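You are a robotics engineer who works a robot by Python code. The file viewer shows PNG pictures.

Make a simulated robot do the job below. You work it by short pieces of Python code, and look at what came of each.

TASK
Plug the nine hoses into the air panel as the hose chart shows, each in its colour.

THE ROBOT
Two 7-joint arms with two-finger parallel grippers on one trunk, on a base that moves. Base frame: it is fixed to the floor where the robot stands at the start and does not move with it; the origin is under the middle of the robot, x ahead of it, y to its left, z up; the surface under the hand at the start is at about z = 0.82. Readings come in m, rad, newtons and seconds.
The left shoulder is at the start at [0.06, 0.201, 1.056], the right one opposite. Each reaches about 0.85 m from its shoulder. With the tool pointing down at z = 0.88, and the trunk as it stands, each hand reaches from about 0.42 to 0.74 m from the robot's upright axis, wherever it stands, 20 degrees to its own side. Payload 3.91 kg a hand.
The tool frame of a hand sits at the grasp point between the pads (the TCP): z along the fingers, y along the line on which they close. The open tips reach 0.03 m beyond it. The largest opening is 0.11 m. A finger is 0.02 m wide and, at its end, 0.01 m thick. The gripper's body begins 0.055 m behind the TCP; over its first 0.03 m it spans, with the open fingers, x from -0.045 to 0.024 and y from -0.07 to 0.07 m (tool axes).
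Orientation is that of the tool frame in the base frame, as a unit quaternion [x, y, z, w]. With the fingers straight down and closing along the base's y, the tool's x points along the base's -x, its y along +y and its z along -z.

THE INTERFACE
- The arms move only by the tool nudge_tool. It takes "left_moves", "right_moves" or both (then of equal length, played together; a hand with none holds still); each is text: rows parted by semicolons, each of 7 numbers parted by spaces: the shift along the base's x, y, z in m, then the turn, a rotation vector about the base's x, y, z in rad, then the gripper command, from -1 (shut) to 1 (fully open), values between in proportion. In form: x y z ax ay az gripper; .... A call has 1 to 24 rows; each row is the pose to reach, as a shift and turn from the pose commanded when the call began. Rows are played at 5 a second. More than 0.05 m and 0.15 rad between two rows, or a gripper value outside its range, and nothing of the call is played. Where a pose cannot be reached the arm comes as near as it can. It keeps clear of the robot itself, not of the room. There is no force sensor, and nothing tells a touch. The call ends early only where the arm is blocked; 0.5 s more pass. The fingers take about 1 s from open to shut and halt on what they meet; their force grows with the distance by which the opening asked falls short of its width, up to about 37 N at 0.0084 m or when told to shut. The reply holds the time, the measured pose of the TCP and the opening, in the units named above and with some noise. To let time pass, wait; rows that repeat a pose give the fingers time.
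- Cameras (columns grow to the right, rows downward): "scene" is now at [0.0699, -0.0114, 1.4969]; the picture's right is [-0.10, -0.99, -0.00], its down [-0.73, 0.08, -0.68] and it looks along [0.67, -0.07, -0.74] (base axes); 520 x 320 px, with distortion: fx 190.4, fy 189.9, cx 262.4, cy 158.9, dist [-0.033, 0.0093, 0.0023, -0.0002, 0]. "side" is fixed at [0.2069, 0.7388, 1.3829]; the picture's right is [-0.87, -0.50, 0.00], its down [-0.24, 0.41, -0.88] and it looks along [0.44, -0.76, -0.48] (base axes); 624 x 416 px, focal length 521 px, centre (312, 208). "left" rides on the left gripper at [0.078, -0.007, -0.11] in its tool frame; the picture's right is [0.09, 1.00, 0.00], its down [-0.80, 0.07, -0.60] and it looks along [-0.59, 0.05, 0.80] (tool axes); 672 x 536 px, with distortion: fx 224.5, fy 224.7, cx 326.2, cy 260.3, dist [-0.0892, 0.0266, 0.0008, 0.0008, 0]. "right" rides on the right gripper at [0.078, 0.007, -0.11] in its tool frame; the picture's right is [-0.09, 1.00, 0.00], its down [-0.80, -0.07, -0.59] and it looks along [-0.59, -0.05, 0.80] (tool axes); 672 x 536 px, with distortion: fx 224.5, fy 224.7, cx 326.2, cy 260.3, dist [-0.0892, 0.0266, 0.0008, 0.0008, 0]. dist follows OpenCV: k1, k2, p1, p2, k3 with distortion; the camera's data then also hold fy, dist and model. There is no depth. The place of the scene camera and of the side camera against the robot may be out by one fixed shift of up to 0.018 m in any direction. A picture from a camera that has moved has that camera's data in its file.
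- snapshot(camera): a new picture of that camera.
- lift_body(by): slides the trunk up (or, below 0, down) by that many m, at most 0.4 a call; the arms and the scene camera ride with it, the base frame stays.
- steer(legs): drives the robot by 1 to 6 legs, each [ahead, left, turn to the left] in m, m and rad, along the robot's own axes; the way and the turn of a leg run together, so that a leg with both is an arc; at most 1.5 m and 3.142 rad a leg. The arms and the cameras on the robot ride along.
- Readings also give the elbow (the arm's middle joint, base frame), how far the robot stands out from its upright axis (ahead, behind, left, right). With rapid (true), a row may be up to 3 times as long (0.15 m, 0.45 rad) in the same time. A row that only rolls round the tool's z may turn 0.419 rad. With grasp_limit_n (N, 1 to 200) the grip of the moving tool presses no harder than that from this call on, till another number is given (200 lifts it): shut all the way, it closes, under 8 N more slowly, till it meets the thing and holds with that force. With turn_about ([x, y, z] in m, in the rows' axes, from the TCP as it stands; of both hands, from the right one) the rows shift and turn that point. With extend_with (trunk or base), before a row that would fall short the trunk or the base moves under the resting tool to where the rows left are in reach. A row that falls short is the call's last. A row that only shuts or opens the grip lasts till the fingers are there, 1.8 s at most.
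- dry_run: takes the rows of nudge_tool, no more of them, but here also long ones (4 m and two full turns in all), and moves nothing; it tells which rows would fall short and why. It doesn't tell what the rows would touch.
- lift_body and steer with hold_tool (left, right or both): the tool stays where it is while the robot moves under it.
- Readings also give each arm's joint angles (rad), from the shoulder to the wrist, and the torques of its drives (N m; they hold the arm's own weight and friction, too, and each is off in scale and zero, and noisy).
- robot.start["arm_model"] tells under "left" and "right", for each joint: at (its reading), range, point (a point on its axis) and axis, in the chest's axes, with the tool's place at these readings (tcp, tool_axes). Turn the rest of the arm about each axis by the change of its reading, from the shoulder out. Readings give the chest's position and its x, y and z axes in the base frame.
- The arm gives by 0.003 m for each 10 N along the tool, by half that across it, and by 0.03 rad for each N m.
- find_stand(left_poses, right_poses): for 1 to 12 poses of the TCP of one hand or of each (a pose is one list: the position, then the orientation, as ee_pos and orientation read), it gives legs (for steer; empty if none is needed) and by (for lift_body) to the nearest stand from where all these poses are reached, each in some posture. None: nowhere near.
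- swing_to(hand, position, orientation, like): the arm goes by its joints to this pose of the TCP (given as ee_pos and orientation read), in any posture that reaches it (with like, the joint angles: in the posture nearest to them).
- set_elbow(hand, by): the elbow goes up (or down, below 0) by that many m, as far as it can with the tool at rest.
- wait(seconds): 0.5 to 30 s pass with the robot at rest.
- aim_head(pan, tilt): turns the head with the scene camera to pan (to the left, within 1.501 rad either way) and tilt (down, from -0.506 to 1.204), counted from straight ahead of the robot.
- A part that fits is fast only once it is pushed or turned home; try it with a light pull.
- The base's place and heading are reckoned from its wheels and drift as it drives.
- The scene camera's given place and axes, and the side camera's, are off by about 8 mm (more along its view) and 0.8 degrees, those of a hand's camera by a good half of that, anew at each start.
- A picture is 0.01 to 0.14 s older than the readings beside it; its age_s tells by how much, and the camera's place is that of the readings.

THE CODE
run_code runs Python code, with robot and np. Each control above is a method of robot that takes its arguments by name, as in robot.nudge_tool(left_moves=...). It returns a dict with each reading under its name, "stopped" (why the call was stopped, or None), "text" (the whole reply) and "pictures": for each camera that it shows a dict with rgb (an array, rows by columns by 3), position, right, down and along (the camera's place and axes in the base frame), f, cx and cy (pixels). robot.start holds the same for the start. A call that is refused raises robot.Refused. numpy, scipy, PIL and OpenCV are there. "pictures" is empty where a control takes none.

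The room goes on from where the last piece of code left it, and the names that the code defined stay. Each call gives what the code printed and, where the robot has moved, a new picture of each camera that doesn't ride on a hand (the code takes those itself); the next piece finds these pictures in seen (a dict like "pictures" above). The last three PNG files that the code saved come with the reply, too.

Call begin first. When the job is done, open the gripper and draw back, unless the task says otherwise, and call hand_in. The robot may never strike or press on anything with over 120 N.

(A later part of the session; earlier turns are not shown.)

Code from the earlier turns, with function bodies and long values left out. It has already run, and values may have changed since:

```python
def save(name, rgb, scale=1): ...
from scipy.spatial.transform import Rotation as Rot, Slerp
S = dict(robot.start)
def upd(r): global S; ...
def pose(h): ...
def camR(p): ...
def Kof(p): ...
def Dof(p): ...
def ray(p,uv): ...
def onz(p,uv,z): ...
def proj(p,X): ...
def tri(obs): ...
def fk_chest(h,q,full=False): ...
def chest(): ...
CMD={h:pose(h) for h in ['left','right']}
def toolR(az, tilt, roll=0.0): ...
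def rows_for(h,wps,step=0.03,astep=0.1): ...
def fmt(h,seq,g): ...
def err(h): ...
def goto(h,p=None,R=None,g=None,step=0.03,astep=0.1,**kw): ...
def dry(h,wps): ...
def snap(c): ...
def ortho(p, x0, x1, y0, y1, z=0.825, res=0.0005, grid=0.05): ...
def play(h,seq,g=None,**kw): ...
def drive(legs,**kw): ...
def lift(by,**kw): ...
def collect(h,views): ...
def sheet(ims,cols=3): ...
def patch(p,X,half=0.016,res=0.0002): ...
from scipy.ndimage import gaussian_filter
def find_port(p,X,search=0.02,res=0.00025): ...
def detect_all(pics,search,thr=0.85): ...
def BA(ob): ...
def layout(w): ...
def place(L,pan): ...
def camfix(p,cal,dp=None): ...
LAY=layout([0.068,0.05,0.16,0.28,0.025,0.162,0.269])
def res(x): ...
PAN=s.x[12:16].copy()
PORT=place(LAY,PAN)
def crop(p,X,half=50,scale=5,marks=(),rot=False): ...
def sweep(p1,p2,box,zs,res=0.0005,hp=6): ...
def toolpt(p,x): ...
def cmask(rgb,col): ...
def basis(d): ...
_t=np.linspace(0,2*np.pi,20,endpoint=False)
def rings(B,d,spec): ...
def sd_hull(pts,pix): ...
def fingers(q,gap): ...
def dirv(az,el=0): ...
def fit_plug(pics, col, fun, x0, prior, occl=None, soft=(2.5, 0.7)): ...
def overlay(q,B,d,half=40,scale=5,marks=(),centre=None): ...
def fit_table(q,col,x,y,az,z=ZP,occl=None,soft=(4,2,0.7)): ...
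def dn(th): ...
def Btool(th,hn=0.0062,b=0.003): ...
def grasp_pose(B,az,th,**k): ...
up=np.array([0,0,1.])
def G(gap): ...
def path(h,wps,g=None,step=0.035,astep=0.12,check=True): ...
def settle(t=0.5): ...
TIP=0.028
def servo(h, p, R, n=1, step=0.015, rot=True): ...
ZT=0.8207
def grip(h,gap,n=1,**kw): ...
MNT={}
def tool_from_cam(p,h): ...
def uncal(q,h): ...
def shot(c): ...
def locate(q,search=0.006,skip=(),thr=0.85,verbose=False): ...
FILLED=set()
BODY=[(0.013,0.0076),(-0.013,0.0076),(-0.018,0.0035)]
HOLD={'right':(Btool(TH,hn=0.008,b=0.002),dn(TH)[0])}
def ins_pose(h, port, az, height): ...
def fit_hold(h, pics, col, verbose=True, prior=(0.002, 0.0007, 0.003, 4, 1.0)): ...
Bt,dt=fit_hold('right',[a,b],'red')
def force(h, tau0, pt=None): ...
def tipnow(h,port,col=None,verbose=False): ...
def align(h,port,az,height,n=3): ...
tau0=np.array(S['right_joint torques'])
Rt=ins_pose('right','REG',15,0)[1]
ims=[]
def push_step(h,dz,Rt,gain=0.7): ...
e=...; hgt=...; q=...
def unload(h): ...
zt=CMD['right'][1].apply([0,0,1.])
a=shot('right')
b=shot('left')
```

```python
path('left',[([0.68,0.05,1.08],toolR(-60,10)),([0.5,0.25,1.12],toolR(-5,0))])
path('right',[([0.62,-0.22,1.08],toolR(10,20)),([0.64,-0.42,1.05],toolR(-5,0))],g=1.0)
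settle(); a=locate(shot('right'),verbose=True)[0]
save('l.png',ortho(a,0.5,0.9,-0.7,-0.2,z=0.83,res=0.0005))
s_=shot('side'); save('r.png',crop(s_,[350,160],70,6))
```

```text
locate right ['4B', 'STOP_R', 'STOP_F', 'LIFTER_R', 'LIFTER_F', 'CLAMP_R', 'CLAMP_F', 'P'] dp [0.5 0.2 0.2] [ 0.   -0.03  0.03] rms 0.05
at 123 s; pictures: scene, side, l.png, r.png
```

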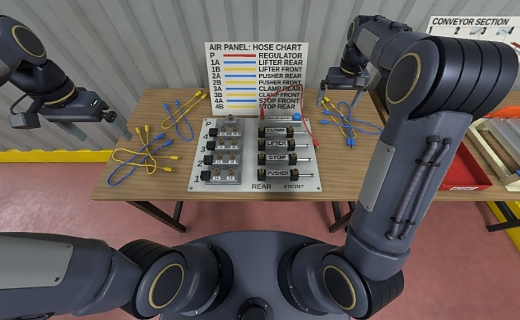

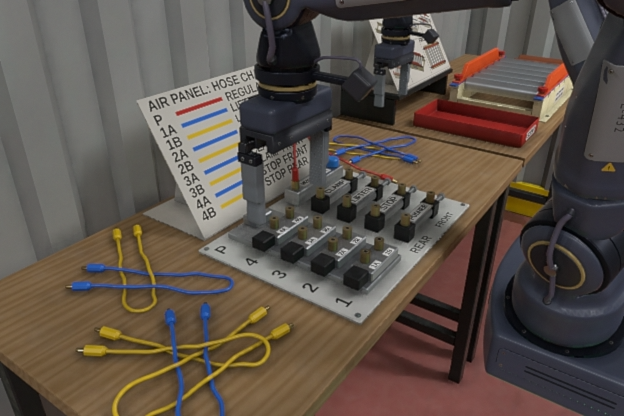

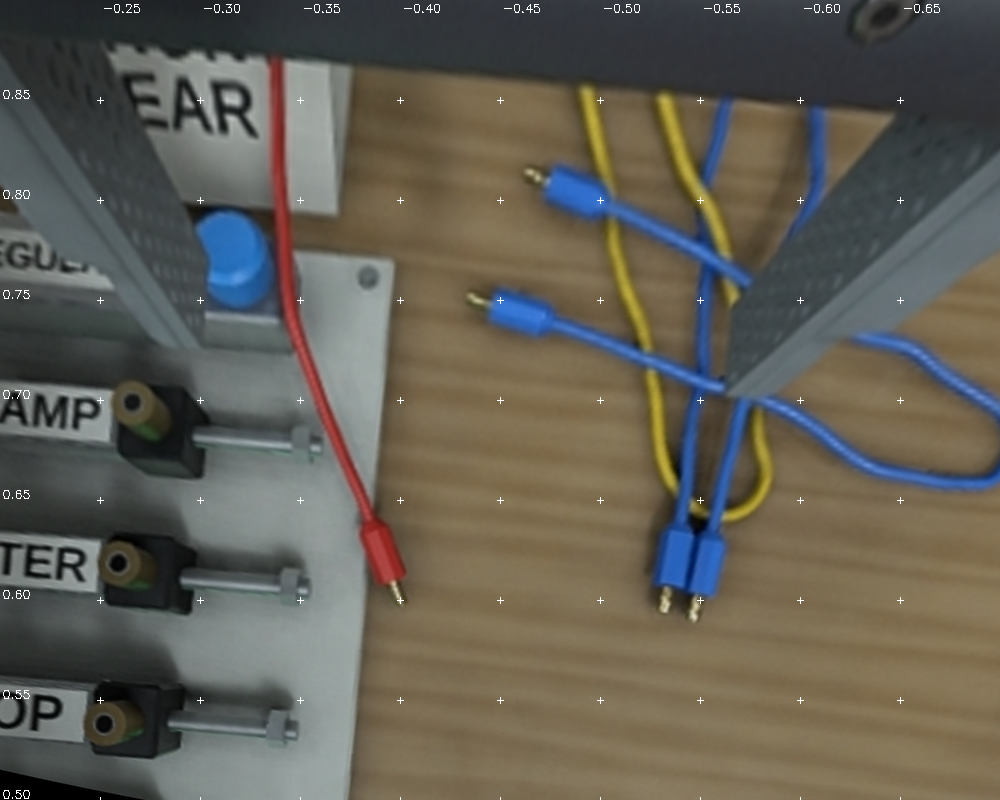

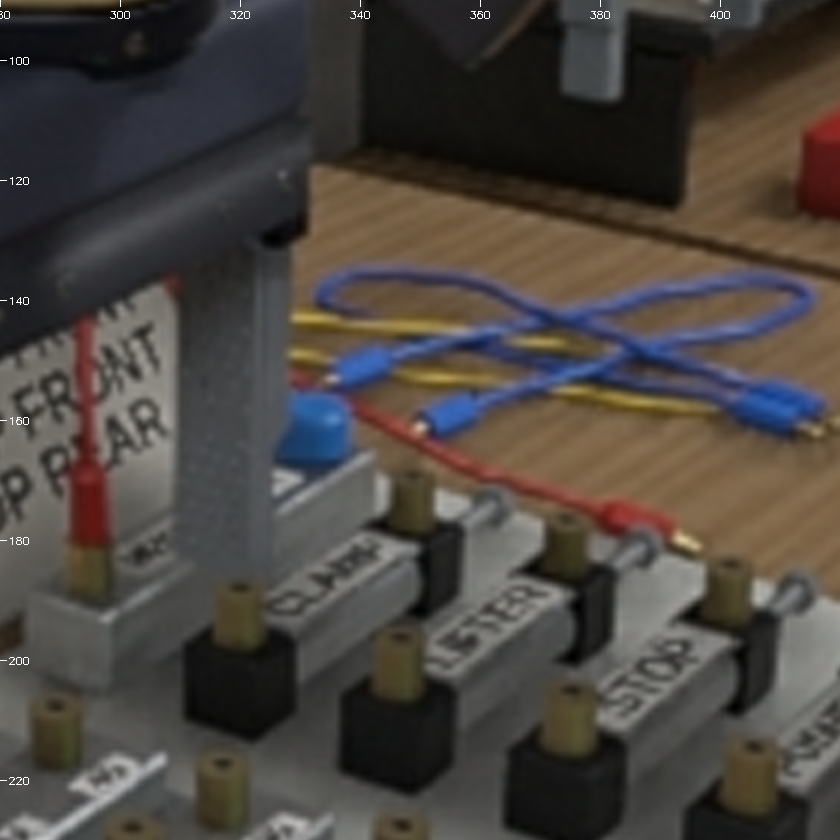

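```python
def azel(d): return np.degrees(np.arctan2(d[1],d[0])),np.degrees(np.arcsin(d[2]))
def fit3d(pics,col,B0,az,el,occl=None,soft=(4,2,0.7)):
    w,e=fit_plug(pics,col,lambda w:(w[:3],dirv(w[3],w[4])),[*B0,az,el],[0.01,0.01,0.01,20,20],occl=occl,soft=soft)
    print('plug',w[:3],'az %.1f el %.1f rms %.3f'%(w[3],w[4],e)); return w[:3].copy(),dirv(w[3],w[4])
def grasp3(B,d,th,roll=0,hn=0.007,b=0.003):
    n=up-d*d[2]; n/=np.linalg.norm(n); n=Rot.from_rotvec(d*np.radians(roll)).apply(n)
    dt,nt=dn(th); R=Rot.from_matrix(np.stack([d,n,np.cross(d,n)],1)@np.stack([dt,nt,np.cross(dt,nt)],1).T)
    return np.array(B)-R.apply(Btool(th,hn,b)),R
def boxpts(x,y,z,st=0.006):
    g=[np.linspace(a,b,max(2,int(np.ceil((b-a)/st))+1)) for a,b in(x,y,z)]
    P=np.stack(np.meshgrid(*g,indexing='ij'),-1).reshape(-1,3)
    m=np.zeros(len(P),bool)
    for i,(a,b) in enumerate((x,y,z)): m|=np.isclose(P[:,i],a)|np.isclose(P[:,i],b)
    return P[m]
def handpts(h,gap):
    parts={}
    f=[np.r_[boxpts((-0.01,0.01),(gap/2,gap/2+0.01),(0.004,0.03),0.004),boxpts((-0.011,0.011),(gap/2,gap/2+0.017),(-0.055,0.004))]]
    parts['finger']=np.r_[f[0],f[0]*[1,-1,1]]
    parts['body']=np.r_[boxpts((-0.045,0.024),(-0.07,0.07),(-0.085,-0.055),0.008),boxpts((-0.045,0.035),(-0.07,0.07),(-0.125,-0.085),0.01)]
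    parts['wrist']=rings(np.zeros(3),np.array([0,0,1.]),[(z,0.048) for z in np.arange(-0.25,-0.12,0.015)])
    c=boxpts((-0.022,0.022),(-0.022,0.022),(-0.03,0.002),0.008); parts['camera']=MNT[h][0]+MNT[h][1].apply(c)
    return parts
def envdist(P):
    L=Rot.from_euler('z',-PAN[3]).apply(P-np.r_[PAN[:2],0])
    def box(x,y,z):
        lo=np.array([x[0],y[0],z[0]]);hi=np.array([x[1],y[1],z[1]]); q=np.maximum(lo-L,L-hi)
        return np.linalg.norm(np.maximum(q,0),axis=1)+np.minimum(q.max(1),0)
    D={'table':L[:,2]-ZT,'plate':box((-0.062,0.308),(-0.375,0.115),(0.7,0.829)),'valves':np.minimum(box((-0.035,0.225),(-0.075,0.06),(0.7,0.863)),box((0.2,0.30),(-0.075,0.03),(0.7,0.863))),
       'regulator':np.minimum(box((0.255,0.29),(-0.335,-0.145),(0.7,0.865)),box((0.255,0.29),(-0.33,-0.295),(0.7,0.888)))}
    D['cyl']=np.min([np.minimum(box((0.068*i-0.016,0.068*i+0.016),(-0.295,-0.145),(0.7,0.864)),box((0.068*i-0.008,0.068*i+0.008),(-0.355,-0.29),(0.7,0.854))) for i in range(4)],0)
    for k,c in LAY.items():
        r=np.hypot(L[:,0]-c[0],L[:,1]-c[1])-0.0095; z=L[:,2]-(0.8826+(0.032 if k in FILLED else 0))
        D[k]=np.hypot(np.maximum(r,0),np.maximum(z,0))+np.minimum(np.maximum(r,z),0)
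    # chart: leaning board and its foot
    s=(CH[0]+CH[1]*(L[:,2]-ZT)-L[:,0])/np.hypot(1,CH[1]); dy=np.maximum(L[:,1]-CH[2],CH[3]-L[:,1]); dz=L[:,2]-CH[4]
    q=np.c_[s,dy,dz]; D['chart']=np.linalg.norm(np.maximum(q,0),axis=1)+np.minimum(q.max(1),0)
    return D
def clearance(h,p,R,gap=0.032,show=3,skip=()):
    out=[]
    for nm,P in handpts(h,gap).items():
        for k,v in envdist(p+R.apply(P)).items():
            if k not in skip: out.append((round(float(v.min())*1000,1),nm,k))
    out.sort(); return out[:show]
sc=shot('scene'); s_=shot('side')
toL=lambda X: Rot.from_euler('z',-PAN[3]).apply(np.array(X)-np.r_[PAN[:2],0])
for u1,u2 in [((205,42),(137,100)),((309,42),(273,61)),((213,116),(204,239))]: print(toL(tri([(sc,u1),(s_,u2)])[0]))
goto('right',[0.64,-0.44,0.96],toolR(-5,0)); settle(); a=locate(shot('right'),verbose=True)[0]
goto('right',[0.60,-0.40,0.97],toolR(60,20)); settle(); b=locate(shot('right'),verbose=True)[0]
B,d=fit3d([a,b],'red',[0.622,-0.392,0.835],-158,-15)
save('l.png',np.hstack([overlay(q,B,d,40,6) for q in(a,b)]))
```

```text
[0.4873 0.0914 1.0928]
[ 0.4943 -0.334   1.0887]
[0.338  0.0942 0.828 ]
locate right ['LIFTER_F', 'CLAMP_R', 'CLAMP_F'] dp [0.3 0.1 0.1] [-0.04 -0.    0.02] rms 0.08
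locate right ['PUSHER_R', 'LIFTER_F', 'CLAMP_F'] dp [-0.5  0.7  0.3] [ 0.02 -0.01  0.01] rms 0.05
plug [ 0.6222 -0.3916  0.8335] az -159.9 el -19.1 rms 0.120
at 128 s; pictures: scene, side, l.png
```

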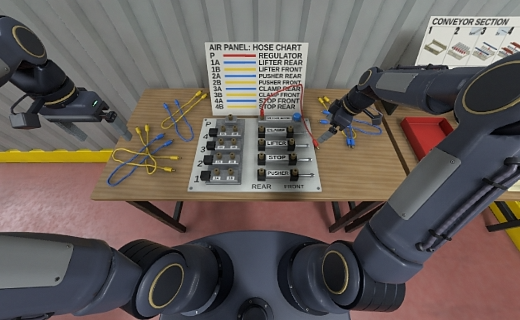

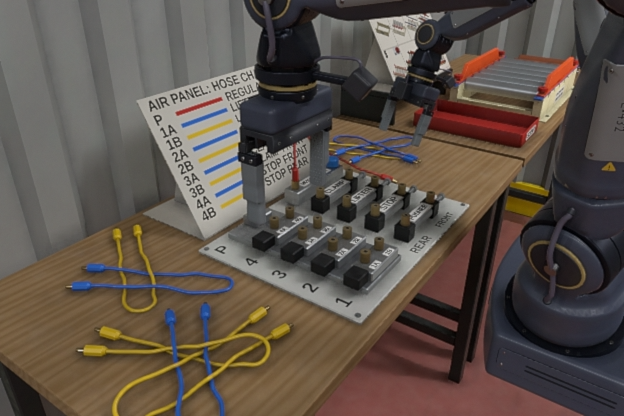

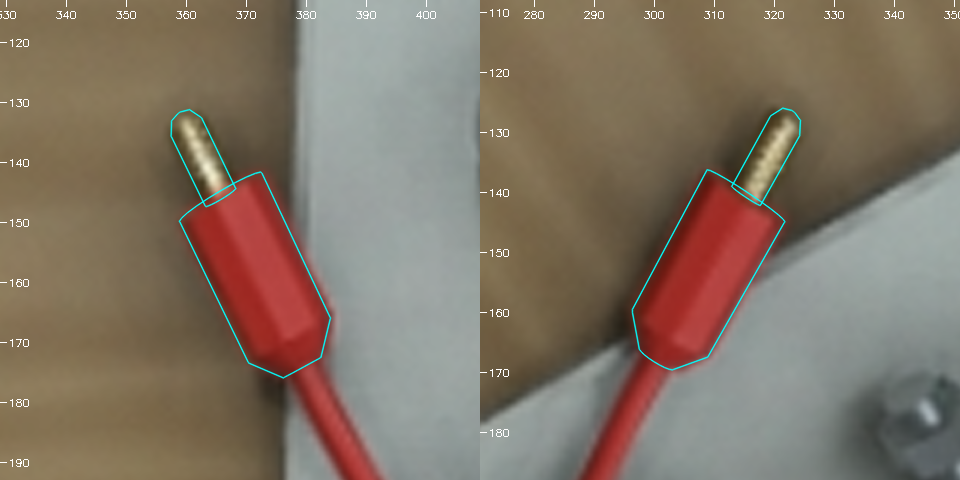

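```python
CH=[0.328,0.59,0.097,-0.337,1.095]
import inspect
def envdist(P):
    L=Rot.from_euler('z',-PAN[3]).apply(P-np.r_[PAN[:2],0])
    def box(x,y,z):
        lo=np.array([x[0],y[0],z[0]]);hi=np.array([x[1],y[1],z[1]]); q=np.maximum(lo-L,L-hi)
        return np.linalg.norm(np.maximum(q,0),axis=1)+np.minimum(q.max(1),0)
    D={'table':L[:,2]-ZT,'plate':box((-0.062,0.308),(-0.385,0.115),(0.7,0.8287)),'valves':np.minimum(box((-0.035,0.225),(-0.075,0.06),(0.7,0.863)),box((0.2,0.30),(-0.075,0.03),(0.7,0.863))),
       'regulator':np.minimum(box((0.255,0.29),(-0.335,-0.145),(0.7,0.865)),box((0.255,0.29),(-0.33,-0.295),(0.7,0.888)))}
    D['cyl']=np.min([np.minimum(box((0.068*i-0.016,0.068*i+0.016),(-0.295,-0.145),(0.7,0.864)),box((0.068*i-0.008,0.068*i+0.008),(-0.355,-0.29),(0.7,0.854))) for i in range(4)],0)
    for k,c in LAY.items():
        r=np.hypot(L[:,0]-c[0],L[:,1]-c[1])-0.0095; z=L[:,2]-(0.8826+(0.032 if k in FILLED else 0))
        D[k]=np.hypot(np.maximum(r,0),np.maximum(z,0))+np.minimum(np.maximum(r,z),0)
    s=(CH[0]+CH[1]*(L[:,2]-ZT)-L[:,0])/np.hypot(1,CH[1]); dy=np.maximum(L[:,1]-CH[2],CH[3]-L[:,1]); dz=L[:,2]-CH[4]
    q=np.c_[s,dy,dz]; D['chart']=np.linalg.norm(np.maximum(q,0),axis=1)+np.minimum(q.max(1),0)
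    return D
for roll in(-15,-10,0,10):
    gp,gR=grasp3(B,d,38,roll,hn=0.006); print(roll,clearance('right',gp,gR,0.03,4),clearance('right',gp,gR,0.015,1))
gp,gR=grasp3(B,d,38,-10,hn=0.006)
print(dry('right',[(gp+up*0.1,gR),(gp,gR)]))
```

```text
-15 [(2.2, 'finger', 'table'), (4.0, 'finger', 'plate'), (9.8, 'finger', 'cyl'), (18.6, 'body', 'CLAMP_F')] [(2.2, 'finger', 'plate')]
-10 [(2.7, 'finger', 'plate'), (4.1, 'finger', 'table'), (9.9, 'finger', 'cyl'), (12.3, 'body', 'CLAMP_F')] [(1.4, 'finger', 'plate')]
0 [(0.1, 'finger', 'plate'), (1.7, 'body', 'CLAMP_F'), (7.3, 'finger', 'cyl'), (8.1, 'finger', 'table')] [(0.1, 'finger', 'plate')]
10 [(-4.5, 'body', 'CLAMP_F'), (-3.9, 'finger', 'plate'), (2.6, 'finger', 'cyl'), (4.1, 'finger', 'table')] [(-4.5, 'body', 'CLAMP_F')]
every row is in reach
at 128 s; pictures: scene, side
```

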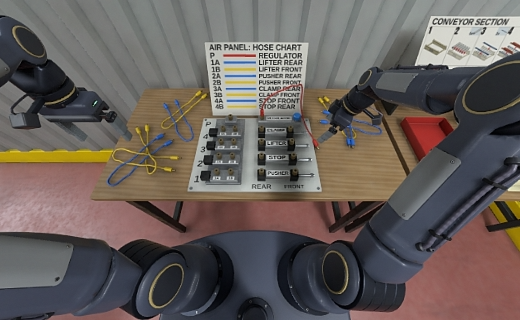

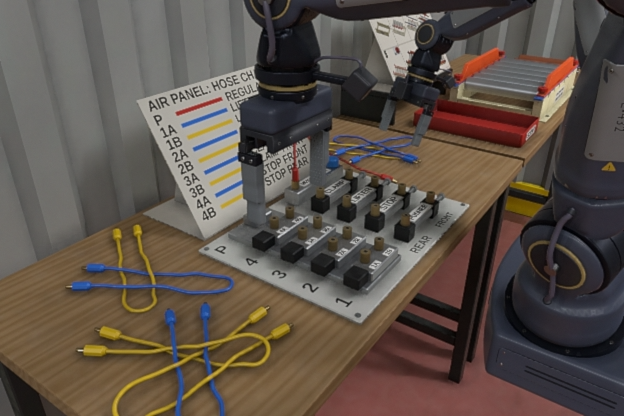

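```python
gp,gR=grasp3(B,d,38,-14,hn=0.0065); zt=gR.apply([0,0,1.])
path('right',[(gp+np.array([0,-0.03,0.10]),gR),(gp-zt*0.02+up*0.01,gR)],g=G(0.03),step=0.025)
settle(); c=locate(shot('right'),verbose=True)[0]
Bc,dc=fit3d([c],'red',B,*azel(d),occl=[fingers(c,c['gap'])],soft=(1.5,0.7))
save('l.png',np.hstack([c['rgb'][:480],overlay(c,B,d,40,6)]))
```

```text
locate right ['PUSHER_R', 'LIFTER_R', 'P'] dp [-0.2  0.7 -0.5] [-0.03  0.    0.09] rms 0.07
plug [ 0.6246 -0.3919  0.8381] az -159.4 el -17.9 rms 0.106
at 132 s; pictures: scene, side, l.png
```

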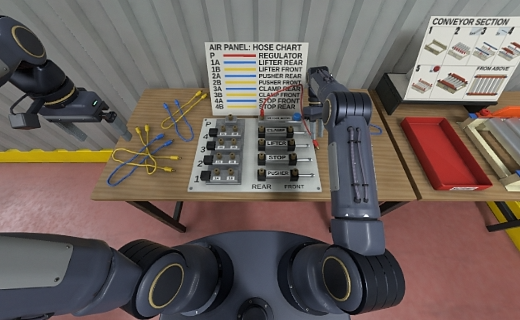

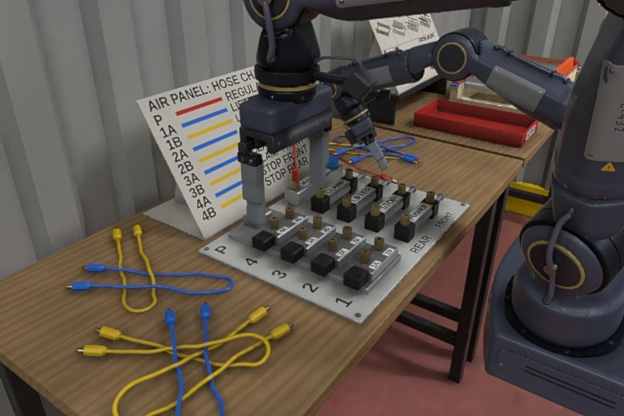

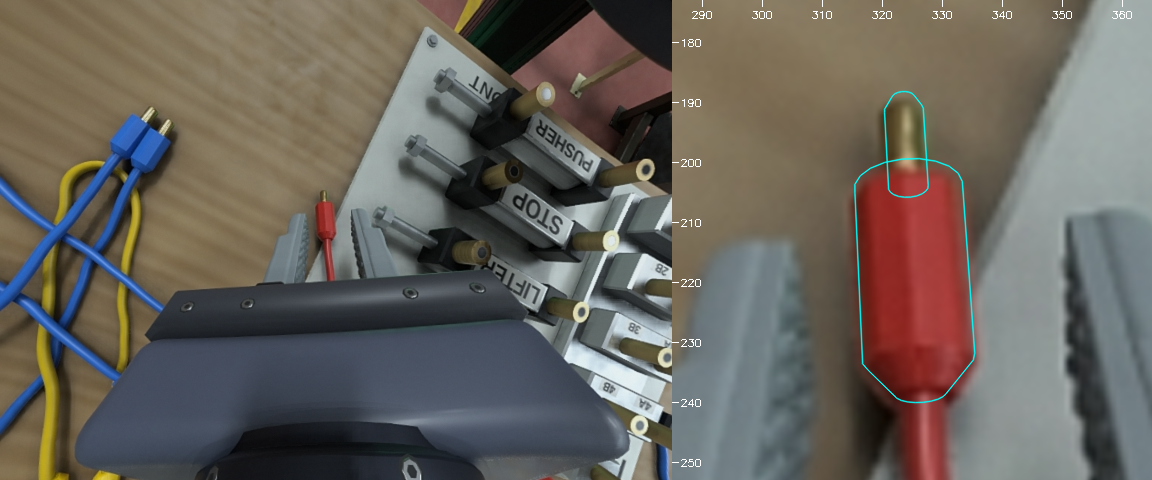

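```python
gp,gR=grasp3(B-d*0.001,d,38,-14,hn=0.0068)
tau0=np.array(S['right_joint torques'])
goto('right',gp+up*0.003,gR,step=0.01); print(force('right',tau0)); goto('right',gp,gR); print(force('right',tau0),err('right'))
print(grip('right',0,2))
goto('right',CMD['right'][0]+up*0.06,step=0.015); a=shot('right')
HOLD['right']=(Btool(38,hn=0.008,b=0.002),dn(38)[0])
def fit_hold(h,pics,col,verbose=True,prior=(0.002,0.0007,0.003,4,0.3)):
    q0=pics[0]; B0,d0=HOLD[h]; th0=np.degrees(np.arctan2(d0[0],d0[2])); d,n=dn(th0); ey=np.array([0,1.,0])
    def tool(w):
        dd=dn(th0+w[3])[0]+ey*(d0[1]+np.radians(w[4])); return B0+n*w[0]+ey*w[1]+d*w[2],dd/np.linalg.norm(dd)
    def fun(w):
        Bt,dt=tool(w); return toolpt(q0,Bt),q0['tR'].apply(dt)
    F=[f+q0['tR'].apply(ey*YOFF[h]) for f in fingers(q0,q0['gap']+0.001)]
    w,e=fit_plug(pics,col,fun,np.zeros(5),np.array(prior),occl=[F]*len(pics),soft=(1.5,0.7))
    if verbose: print('hold change n,y,d (mm)',np.round(w[:3]*1000,2),'pitch,yaw',np.round(w[3:],1),'rms %.3f'%e)
    return tool(w)
YOFF={'right':-0.0004,'left':0.0}
Bt,dt=fit_hold('right',[a],'red',prior=(0.0002,0.0007,0.003,0.3,0.1)); HOLD['right']=(Bt,dt)
save('l.png',overlay(a,toolpt(a,Bt),a['tR'].apply(dt),40,6))
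ip,iR=ins_pose('right','P',20,0.03)
path('right',[([0.64,-0.33,1.0],toolR(20,0)),([0.68,-0.17,1.02],toolR(20,30)),(ip+[-0.02,0,0.04],iR),(ip,iR)],step=0.025,astep=0.1)
settle(); a=shot('right'); save('r.png',a['rgb'][:340],1.5)
```

```text
[0.0419 0.3152 0.5891]
[0.2643 0.2157 0.5982] (array([-0.6103,  1.6296,  0.531 ]), array([0.0687, 0.1169, 0.103 ]))
0.0143
hold change n,y,d (mm) [-0.02 -0.17  0.04] pitch,yaw [-0.  0.] rms 0.112
at 142 s; pictures: scene, side, l.png, r.png
```

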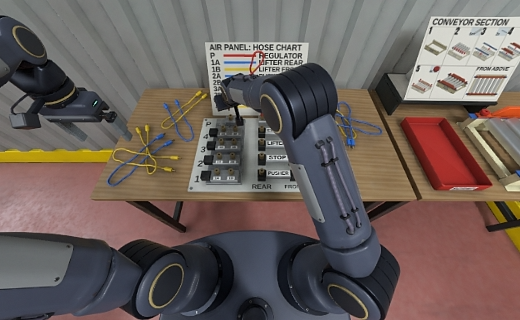

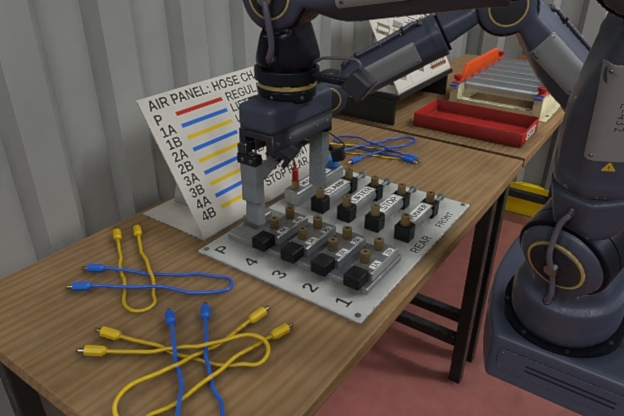

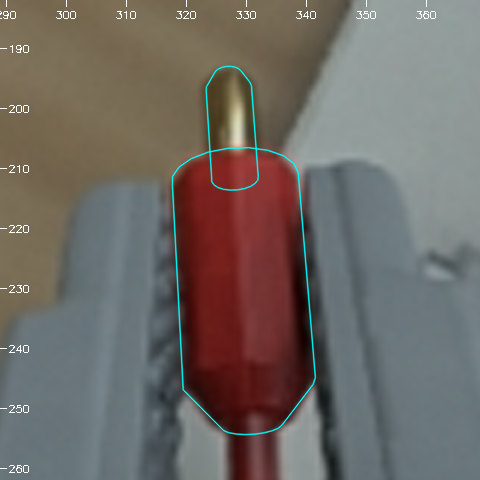

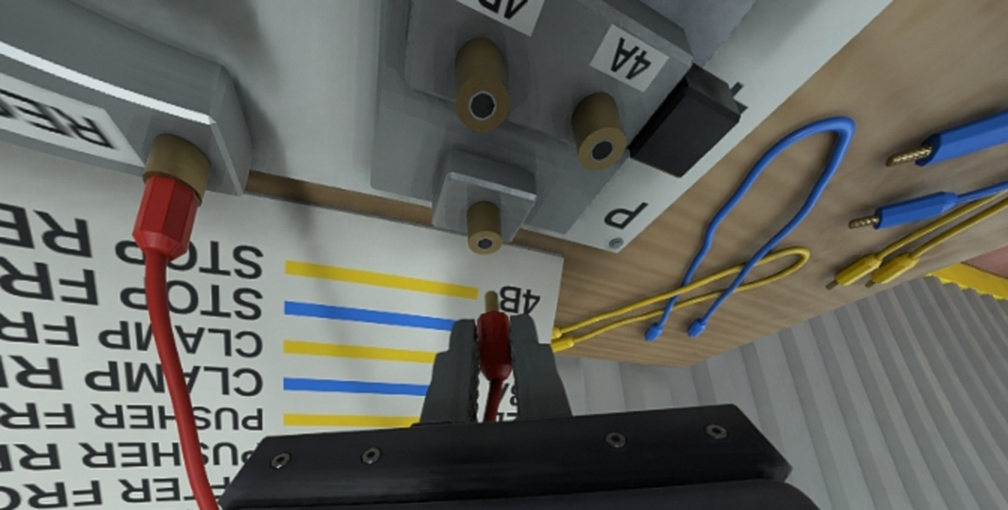

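```python
HEXN=[None]
_h=np.arange(6)*np.pi/3
def rings(B,d,spec):
    if spec is BODY and HEXN[0] is not None:
        a=HEXN[0]-d*(HEXN[0]@d); a/=np.linalg.norm(a); b=np.cross(d,a)
        return np.concatenate([B+d*s+r*(np.outer(np.cos(_h),a)+np.outer(np.sin(_h),b)) for s,r in [(0.013,0.0086),(-0.013,0.0086),(-0.018,0.004)]])
    a,b=basis(d); return np.concatenate([B+d*s+r*(np.outer(np.cos(_t),a)+np.outer(np.sin(_t),b)) for s,r in spec])
def obs_pose(h,X,az,tilt=25,ahead=0.095,side=0.0):
    # X is seen between the fingers, `ahead` beyond the finger tips
    R=toolR(az,tilt); cam=MNT[h][0]; v=np.array([0.0,0,0.03])-cam; v[1]=0; L=np.linalg.norm(v)
    return np.array(X)-R.apply(cam+v/L*(L+ahead)+np.array([0,side,0])),R
def look_hold(h,col,port=None,other=True,prior=(0.002,0.0007,0.003,4,0.3)):
    o='left' if h=='right' else 'right'
    pics=[locate(shot(c),verbose=True)[0] for c in ([h,o] if other else [h])]; a=pics[0]
    HEXN[0]=a['tR'].apply(dn(38)[1])
    Bt,dt=fit_hold(h,pics,col,prior=prior if other else (0.0002,0.0007,0.003,0.3,0.1)); Bw,dw=toolpt(a,Bt),a['tR'].apply(dt)
    mk=[PORT[port]] if port else []
    save('l.png',np.hstack([overlay(q,Bw,dw,hf,sc_,mk,Bw+dw*0.012) for q,hf,sc_ in zip(pics,(45,30),(6,9))])); HEXN[0]=None
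    if port: print('tip-port',np.round((Bw+dw*TIP-PORT[port])*1000,1),dw)
    return Bt,dt,pics
ip,iR=ins_pose('right','P',20,0.012); goto('right',ip,iR)
op,oR=obs_pose('left',PORT['P']+up*0.035,-72,25,0.085); print(op,clearance('left',op,oR,0.11))
path('left',[(op+[-0.05,0.06,0.06],oR),(op,oR)]); settle()
Bt,dt,pics=look_hold('right','red','P')
```

```text
[0.7461 0.0402 0.9946] [(83.1, 'finger', '4A'), (90.5, 'finger', 'chart'), (92.5, 'finger', '3A')]
locate right ['4A', 'P'] dp [ 0.6 -0.3  0.2] [-0.   -0.01 -0.01] rms 0.02
locate left ['2A', '2B', '3A', '3B', '4A', '4B', 'PUSHER_R', 'PUSHER_F', 'STOP_R', 'STOP_F', 'LIFTER_R', 'P'] dp [-0.3  0.8  0.2] [-0.06 -0.07  0.03] rms 0.11
hold change n,y,d (mm) [-1.84  0.45  0.8 ] pitch,yaw [-0.4  0.2] rms 0.154
tip-port [-0.5  1.8 11.6] [ 0.0009  0.0034 -1.    ]
at 147 s; pictures: scene, side, l.png
```

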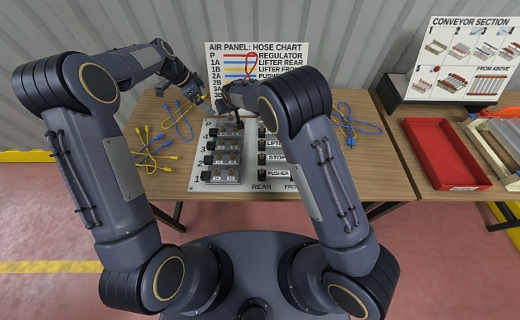

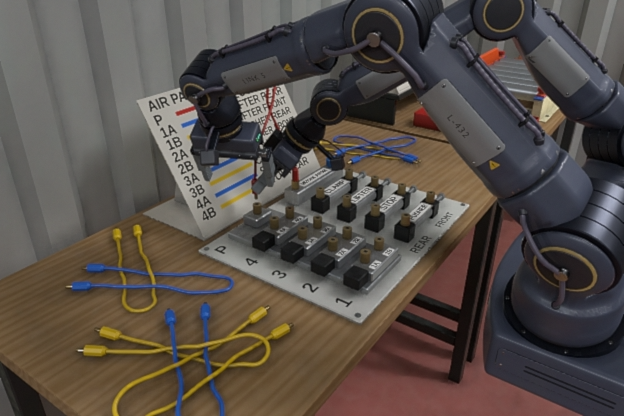

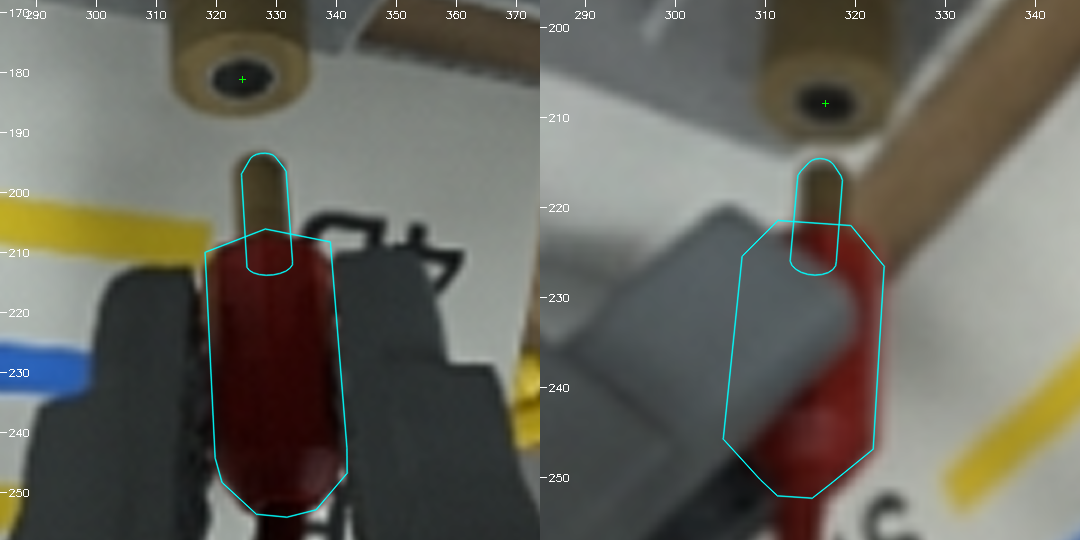

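```python
from scipy.ndimage import map_coordinates
STEM=[(0.013,0.003),(0.025,0.003),(0.0271,0.0021),(0.028,0.0003)]
def stem_offset(q,B,d,rng=0.0025):
    # sideways offset (m, world vector) of the stem from the model in picture q, from its two edges
    v=B+d*0.02-q['position']; s=np.cross(v,d); s/=np.linalg.norm(s)
    ts=np.arange(-0.007,0.00701,0.0001); al=np.linspace(0.0195,0.0245,8); f=q['rgb'].astype(float)
    P=(B+d*al[:,None,None]+s*ts[None,:,None]).reshape(-1,3); uv=proj(q,P)
    prof=np.stack([map_coordinates(f[...,c],[uv[:,1],uv[:,0]],order=3) for c in range(3)],-1).reshape(len(al),len(ts),3).mean(0)
    g=np.linalg.norm(np.gradient(gaussian_filter(prof,(3,0)),axis=0),axis=1)
    offs=np.arange(-rng,rng+1e-6,0.0001); sc=[np.sqrt(np.interp(o-0.003,ts,g))+np.sqrt(np.interp(o+0.003,ts,g)) for o in offs]
    o=offs[int(np.argmax(sc))]; return s,o
def look_hold(h,col,port=None,other=True,prior=(0.002,0.0004,0.003,4,0.3),pics=None):
    o='left' if h=='right' else 'right'
    if pics is None: pics=[locate(shot(c),verbose=True)[0] for c in ([h,o] if other else [h])]
    a=pics[0]
    Bt,dt=fit_hold(h,pics,col,prior=prior if other else (0.0002,0.0004,0.003,0.3,0.1)); Bw,dw=toolpt(a,Bt),a['tR'].apply(dt)
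    for q in pics:
        s,o=stem_offset(q,Bw,dw); print(q['cam'],'stem offset n,y mm',np.round(np.array([a['tR'].inv().apply(s*o)@dn(38)[1],a['tR'].inv().apply(s*o)[1]])*1000,2))
    mk=[PORT[port]] if port else []
    save('l.png',np.hstack([overlay(q,Bw,dw,hf,sc_,mk,Bw+dw*0.012) for q,hf,sc_ in zip(pics,(45,30),(6,9))]))
    if port: print('tip-port',np.round((Bw+dw*TIP-PORT[port])*1000,1),dw)
    return Bt,dt,pics
Bt,dt,pics=look_hold('right','red','P',pics=pics)
```

```text
hold change n,y,d (mm) [-2.58  0.19  1.08] pitch,yaw [-1.5  0.2] rms 0.123
right stem offset n,y mm [ 0.01 -0.2 ]
left stem offset n,y mm [0.5  0.02]
tip-port [ 0.8  1.9 11.3] [ 0.0206  0.009  -0.9997]
at 147 s; pictures: l.png
```

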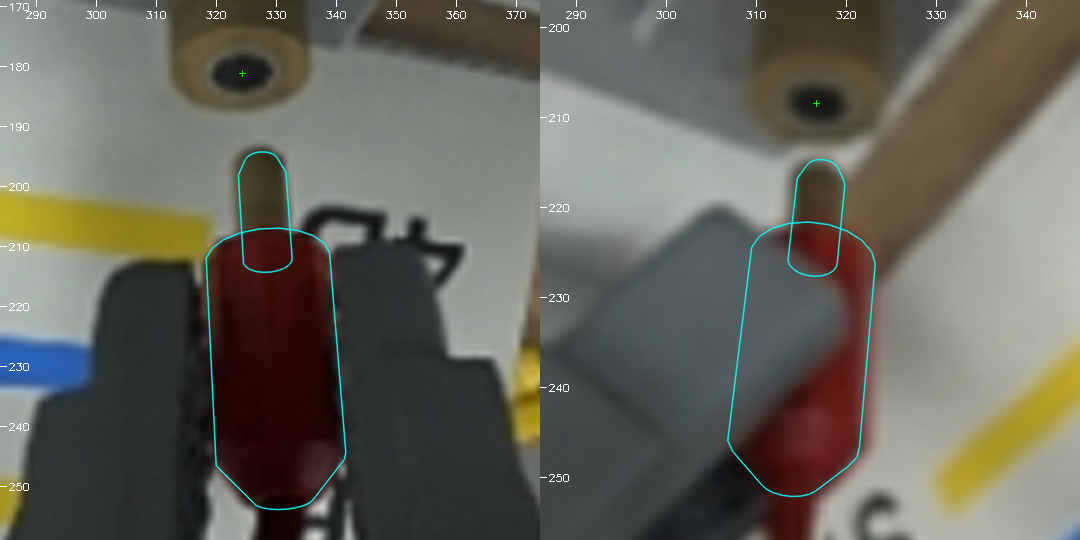

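```python
HOLD['right']=(Bt+dn(38)[1]*0.0005+np.array([0,-0.0002,0]),dt)
TAU={}
def insert(h,port,az,fmax=27):
    q,e=align(h,port,az,0.003)
    TAU[h]=tau0=np.array(S[h+'_joint torques']); Rt=ins_pose(h,port,az,0)[1]; ims=[crop(q,PORT[port],25,6)]; ok=False; log=[]
    goto(h,CMD[h][0]-up*0.003-np.r_[e[:2],0]*0.5)
    for i in range(20):
        dz=0.002 if i<4 else 0.0025
        if not push_step(h,dz,Rt,gain=0.0 if i<3 else 0.6): break
        q,e,ks=tipnow(h,port); F=force(h,tau0); log.append('%.1f,%.1f,%.1f/%.0fN'%(*(e*1000),F[2]))
        if e[2]>-0.005 and F[2]>8: print('stuck on the rim'); break
        if e[2]<-0.0138 and F[2]>17: ok=True; break
        if F[2]>fmax: break
        if i==3: ims.append(crop(q,PORT[port],25,6))
    print(' '.join(log),'| ports',len(ks),'gap',S[h+'_finger_gap'],'ok',ok)
    ims.append(crop(q,PORT[port],25,6)); save('l.png',sheet(ims,3))
    return ok
def release(h,port,back=0.07,gap=0.032):
    tau0=TAU[h]; unload(h); z0=tipnow(h,port)[1][2]
    for i in range(4):
        F=force(h,tau0)
        if F[2]<-4: break
        goto(h,CMD[h][0]+up*0.001)
    e=tipnow(h,port)[1]; print('pull %.1f N: depth %.1f -> %.1f'%(-force(h,tau0)[2],z0*1000,e[2]*1000))
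    if e[2]>z0+0.0015: print('came loose'); return False
    unload(h); grip(h,gap,2); FILLED.add(port)
    zt=CMD[h][1].apply([0,0,1.]); goto(h,CMD[h][0]-zt*0.035,step=0.012); q=shot(h); save('r.png',np.hstack([crop(q,PORT[port]+up*0.01,33,5),q['rgb'][:330]]))
    if back>0.035: goto(h,CMD[h][0]-zt*(back-0.035),step=0.015)
    return True
if insert('right','P',20): release('right','P')
```

```text
tip error mm [-1.74  0.53 -0.37] 2 ports
tip error mm [ 0.82  1.35 -0.06] 2 ports
tip error mm [ 0.43 -0.85 -0.59] 2 ports
-0.6,-0.3,-1.5/1N 0.6,0.4,-3.3/1N 0.5,0.3,-4.3/3N 0.2,0.1,-5.0/4N 0.3,0.2,-7.9/4N 0.6,0.5,-9.1/8N 0.4,0.3,-9.7/10N 0.3,0.1,-10.6/14N 0.1,-0.0,-14.0/11N 0.1,0.0,-15.0/13N 0.1,0.0,-14.9/17N | ports 1 gap 0.0143 ok True
pull 5.1 N: depth -15.1 -> -15.1
at 160 s; pictures: scene, side, l.png, r.png
```

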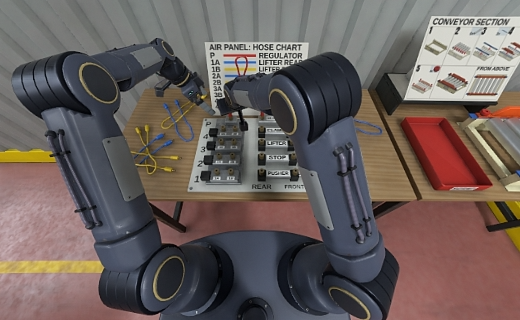

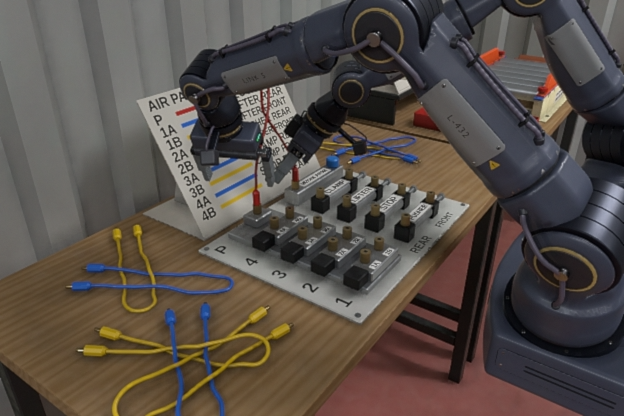

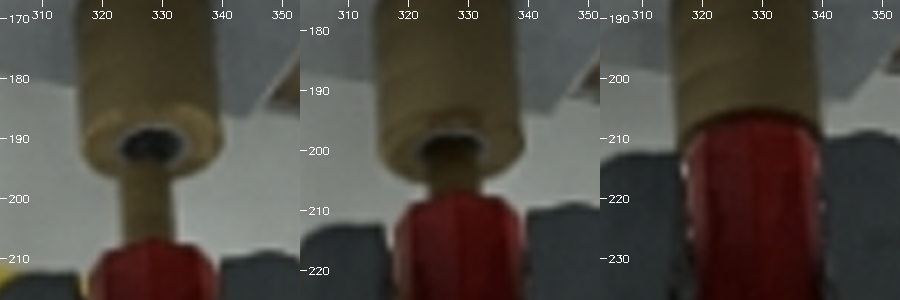

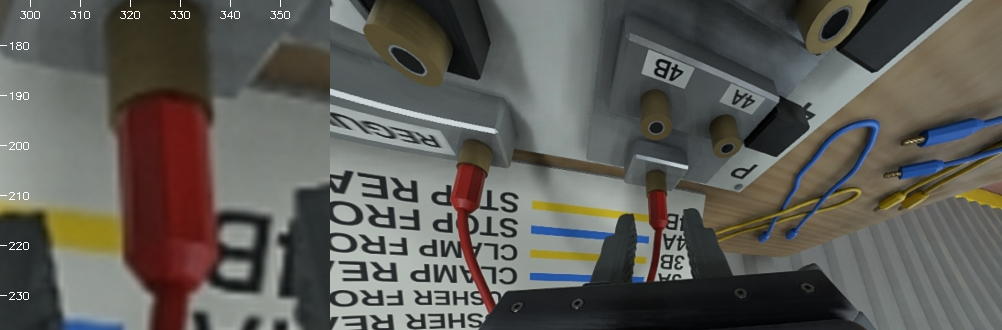

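```python
path('right',[([0.62,-0.12,1.08],toolR(20,30)),([0.60,-0.40,1.10],toolR(-5,10))],g=1.0)
path('left',[([0.70,0.15,1.05],toolR(-50,20)),([0.66,0.30,0.97],toolR(-5,0))]); settle(); a=shot('left')
path('left',[([0.87,0.22,0.97],toolR(-5,30))]); settle(); b=shot('left')
path('right',[([0.78,-0.53,0.97],toolR(-5,15))]); settle(); c=shot('right')
save('l.png',ortho(a,0.48,0.78,0.15,0.47,z=0.826,res=0.0004)); save('l2.png',ortho(b,0.66,1.06,0.05,0.35,z=0.826,res=0.0005)); save('r.png',ortho(c,0.62,1.0,-0.72,-0.40,z=0.826,res=0.0005))
```

```text
at 172 s; pictures: scene, side, l.png, l2.png, r.png
```

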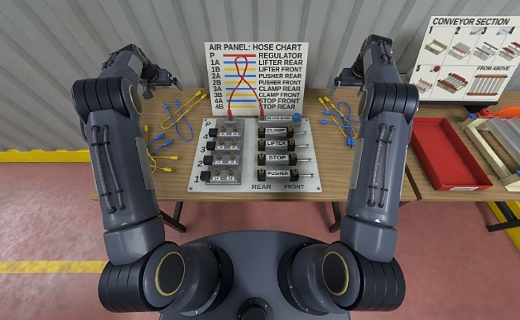

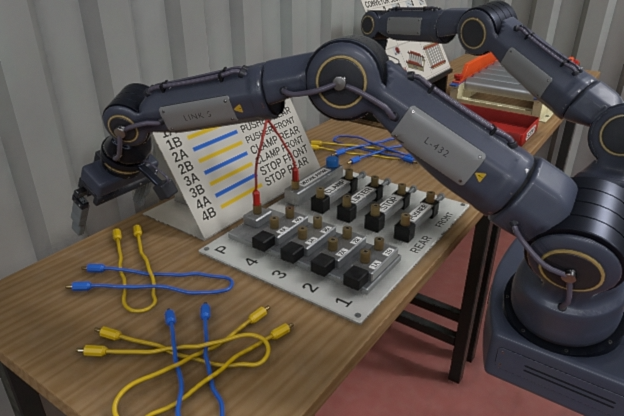

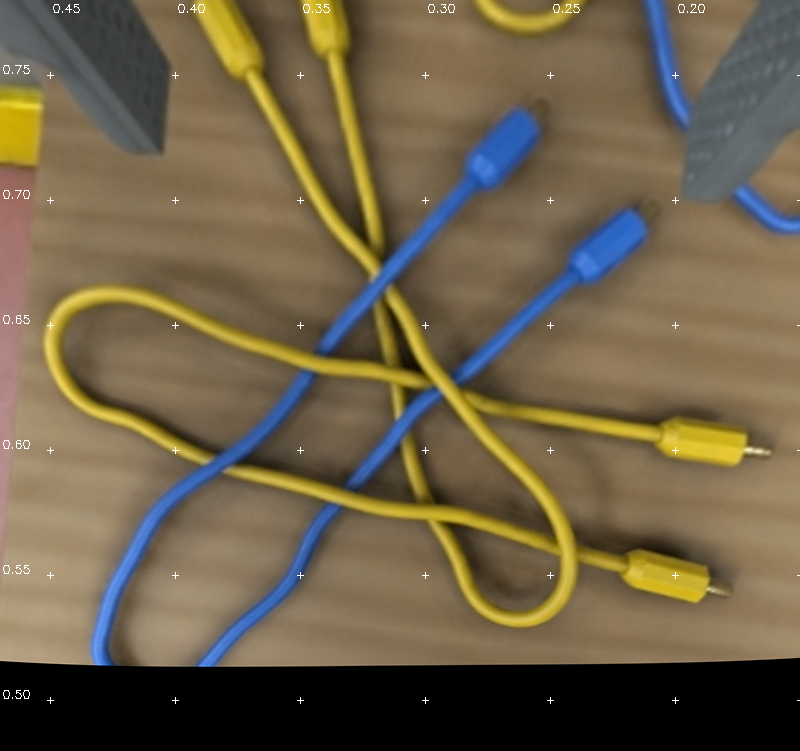

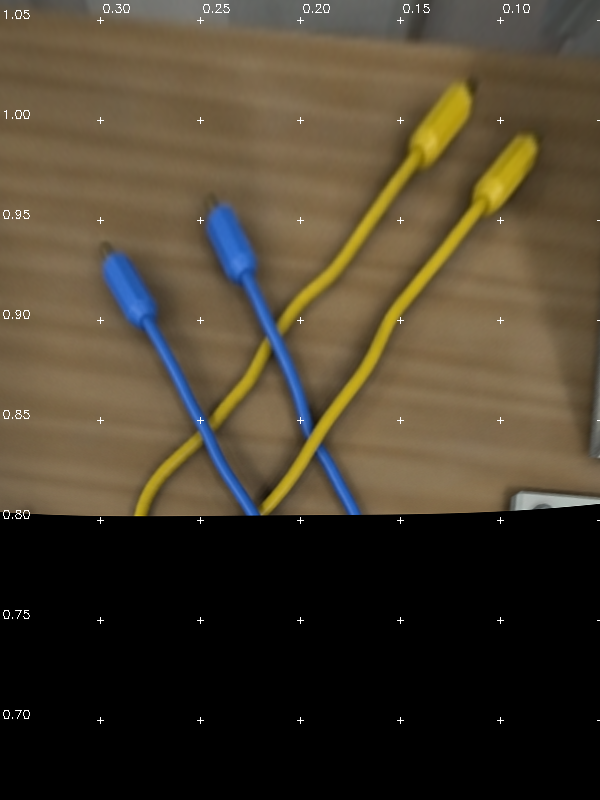

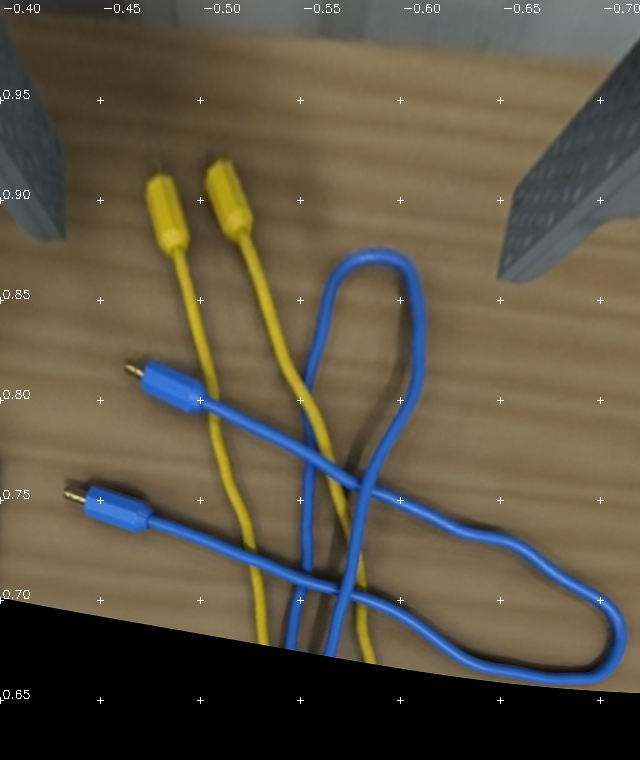

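```python
def jinfo(h): print(h,'q',S[h+'_joint angles'],'elbow',S[h+'_elbow'])
path('right',[([0.55,-0.40,1.12],toolR(-5,0))])
B,az=fit_table(a,'blue',0.72,0.268,-45)
TH=40; gp,gR=grasp_pose(B,az,TH,hn=0.007)
wp=[([0.68,0.28,1.05],toolR(30,10)),([0.66,0.3,1.0],toolR(100,-10)),(gp+up*0.08,gR),(gp+up*0.04,gR)]
print(dry('left',wp+[(gp,gR)]))
```

```text
plug 0.7190 0.2693 az -43.6  rms 0.112
every row is in reach
at 174 s; pictures: scene, side
```

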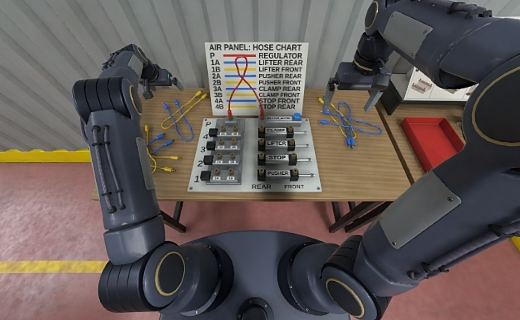

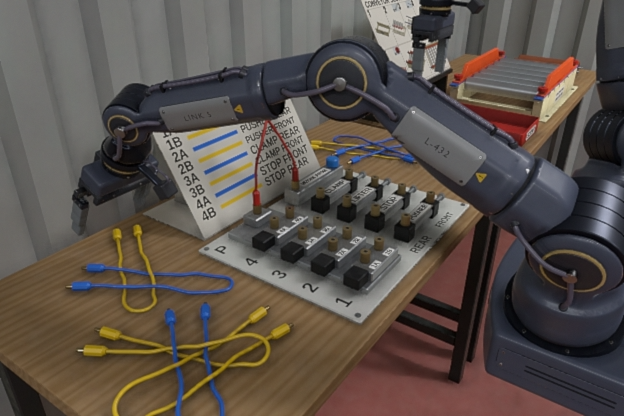

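```python
path('left',wp,g=G(0.032)); settle(); jinfo('left')
def prelook(h,col,B,az,prev=None):
    q=shot(h); F=fingers(q,q['gap'])
    B,az=fit_table(q,col,B[0],B[1],az,occl=[F])
    if prev is not None: fit3d([prev,q],col,B,az,0,occl=[[],F],soft=(1.5,0.7))
    save('l.png',np.hstack([q['rgb'][:400],overlay(q,B,dirv(az),40,5)])); return B,az
B,az=prelook('left','blue',B,az,a)
```

```text
left q [0.321, 0.859, -0.665, 1.358, 1.325, 1.133, 0.929] elbow [0.4364, 0.2238, 1.2365]
plug 0.7162 0.2694 az -39.1  rms 0.146
plug [0.7148 0.271  0.835 ] az -40.1 el -6.7 rms 0.097
at 182 s; pictures: scene, side, l.png
```

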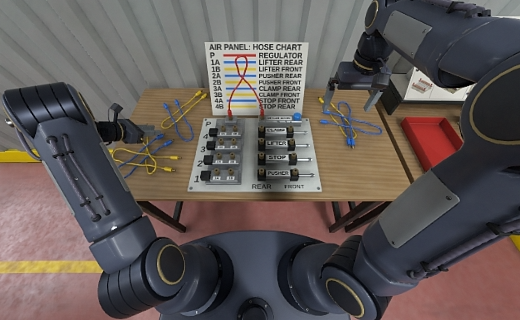

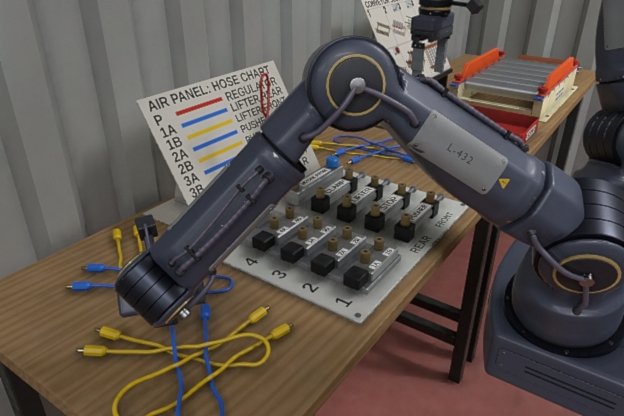

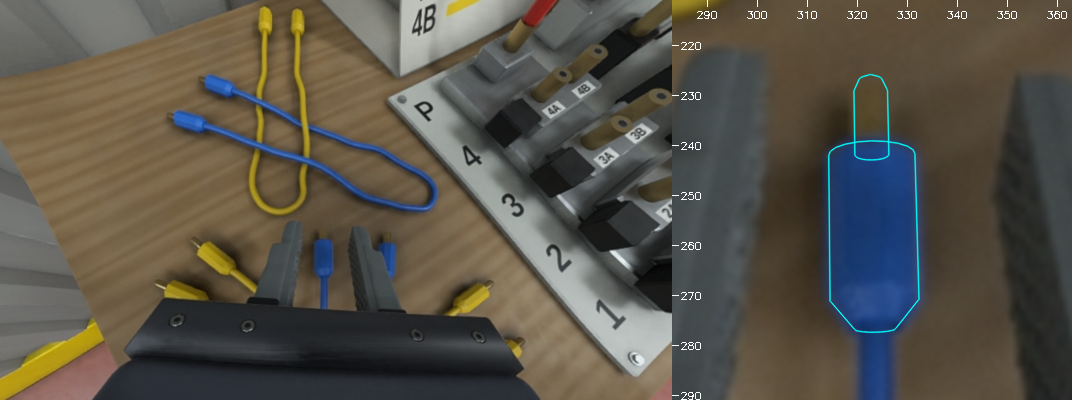

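```python
def take(h,col,B,d,th,roll=0,hn=0.009,b=0.004,fix=True,close=True):
    gp,gR=grasp3(B,d,th,roll,hn,b); cz=(gp+gR.apply([-0.01,0,0.03]))[2]
    if cz<ZT+0.0008: hn-=(ZT+0.0008-cz); gp,gR=grasp3(B,d,th,roll,hn,b)
    n=gR.apply(dn(th)[1])
    goto(h,gp+n*0.012,gR,step=0.012); tau0=np.array(S[h+'_joint torques'])
    if fix:
        q=shot(h); ey=gR.apply([0,1.,0])
        w,e=fit_plug([q],col,lambda w:(B+ey*w[0]+d*w[1],(d+ey*w[2])/np.linalg.norm(d+ey*w[2])),[0,0,0],[0.004,0.004,0.1],occl=[fingers(q,q['gap'])],soft=(2.5,0.7))
        print('last fix y,d mm',np.round(w[:2]*1000,1),'yaw %.1f rms %.2f'%(np.degrees(w[2]),e))
        if e<0.25:
            B=B+ey*w[0]+d*w[1]; d=(d+ey*w[2])/np.linalg.norm(d+ey*w[2]); gp,gR=grasp3(B,d,th,roll,hn,b)
    for k in (0.004,0.0):
        goto(h,gp+n*k,gR,step=0.008); F=force(h,tau0)
        if F@n>2.5: print('touch',F); break
    HOLD[h]=(Btool(th,hn,b),dn(th)[0])
    if close:
        g=grip(h,0,2); q=shot(h); print('gap',g,'F',np.round(F,1))
        Bt,dt=fit_hold(h,[q],col,prior=(0.0002,0.0007,0.004,0.3,0.1)); HOLD[h]=(Bt,dt)
        save('l.png',np.hstack([q['rgb'][:400],overlay(q,toolpt(q,Bt),q['tR'].apply(dt),40,5)]))
take('left','blue',np.array([0.7148,0.271,0.834]),dirv(-40,-6),40,hn=0.011)
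goto('left',CMD['left'][0]+up*0.08,step=0.02)
```

```text
last fix y,d mm [-0.8  0.1] yaw -0.0 rms 0.06
gap 0.0143 F [-0.6  0.1 -0.3]
hold change n,y,d (mm) [-0.01  0.02  0.74] pitch,yaw [-0.  0.] rms 0.060
at 186 s; pictures: scene, side, l.png
```

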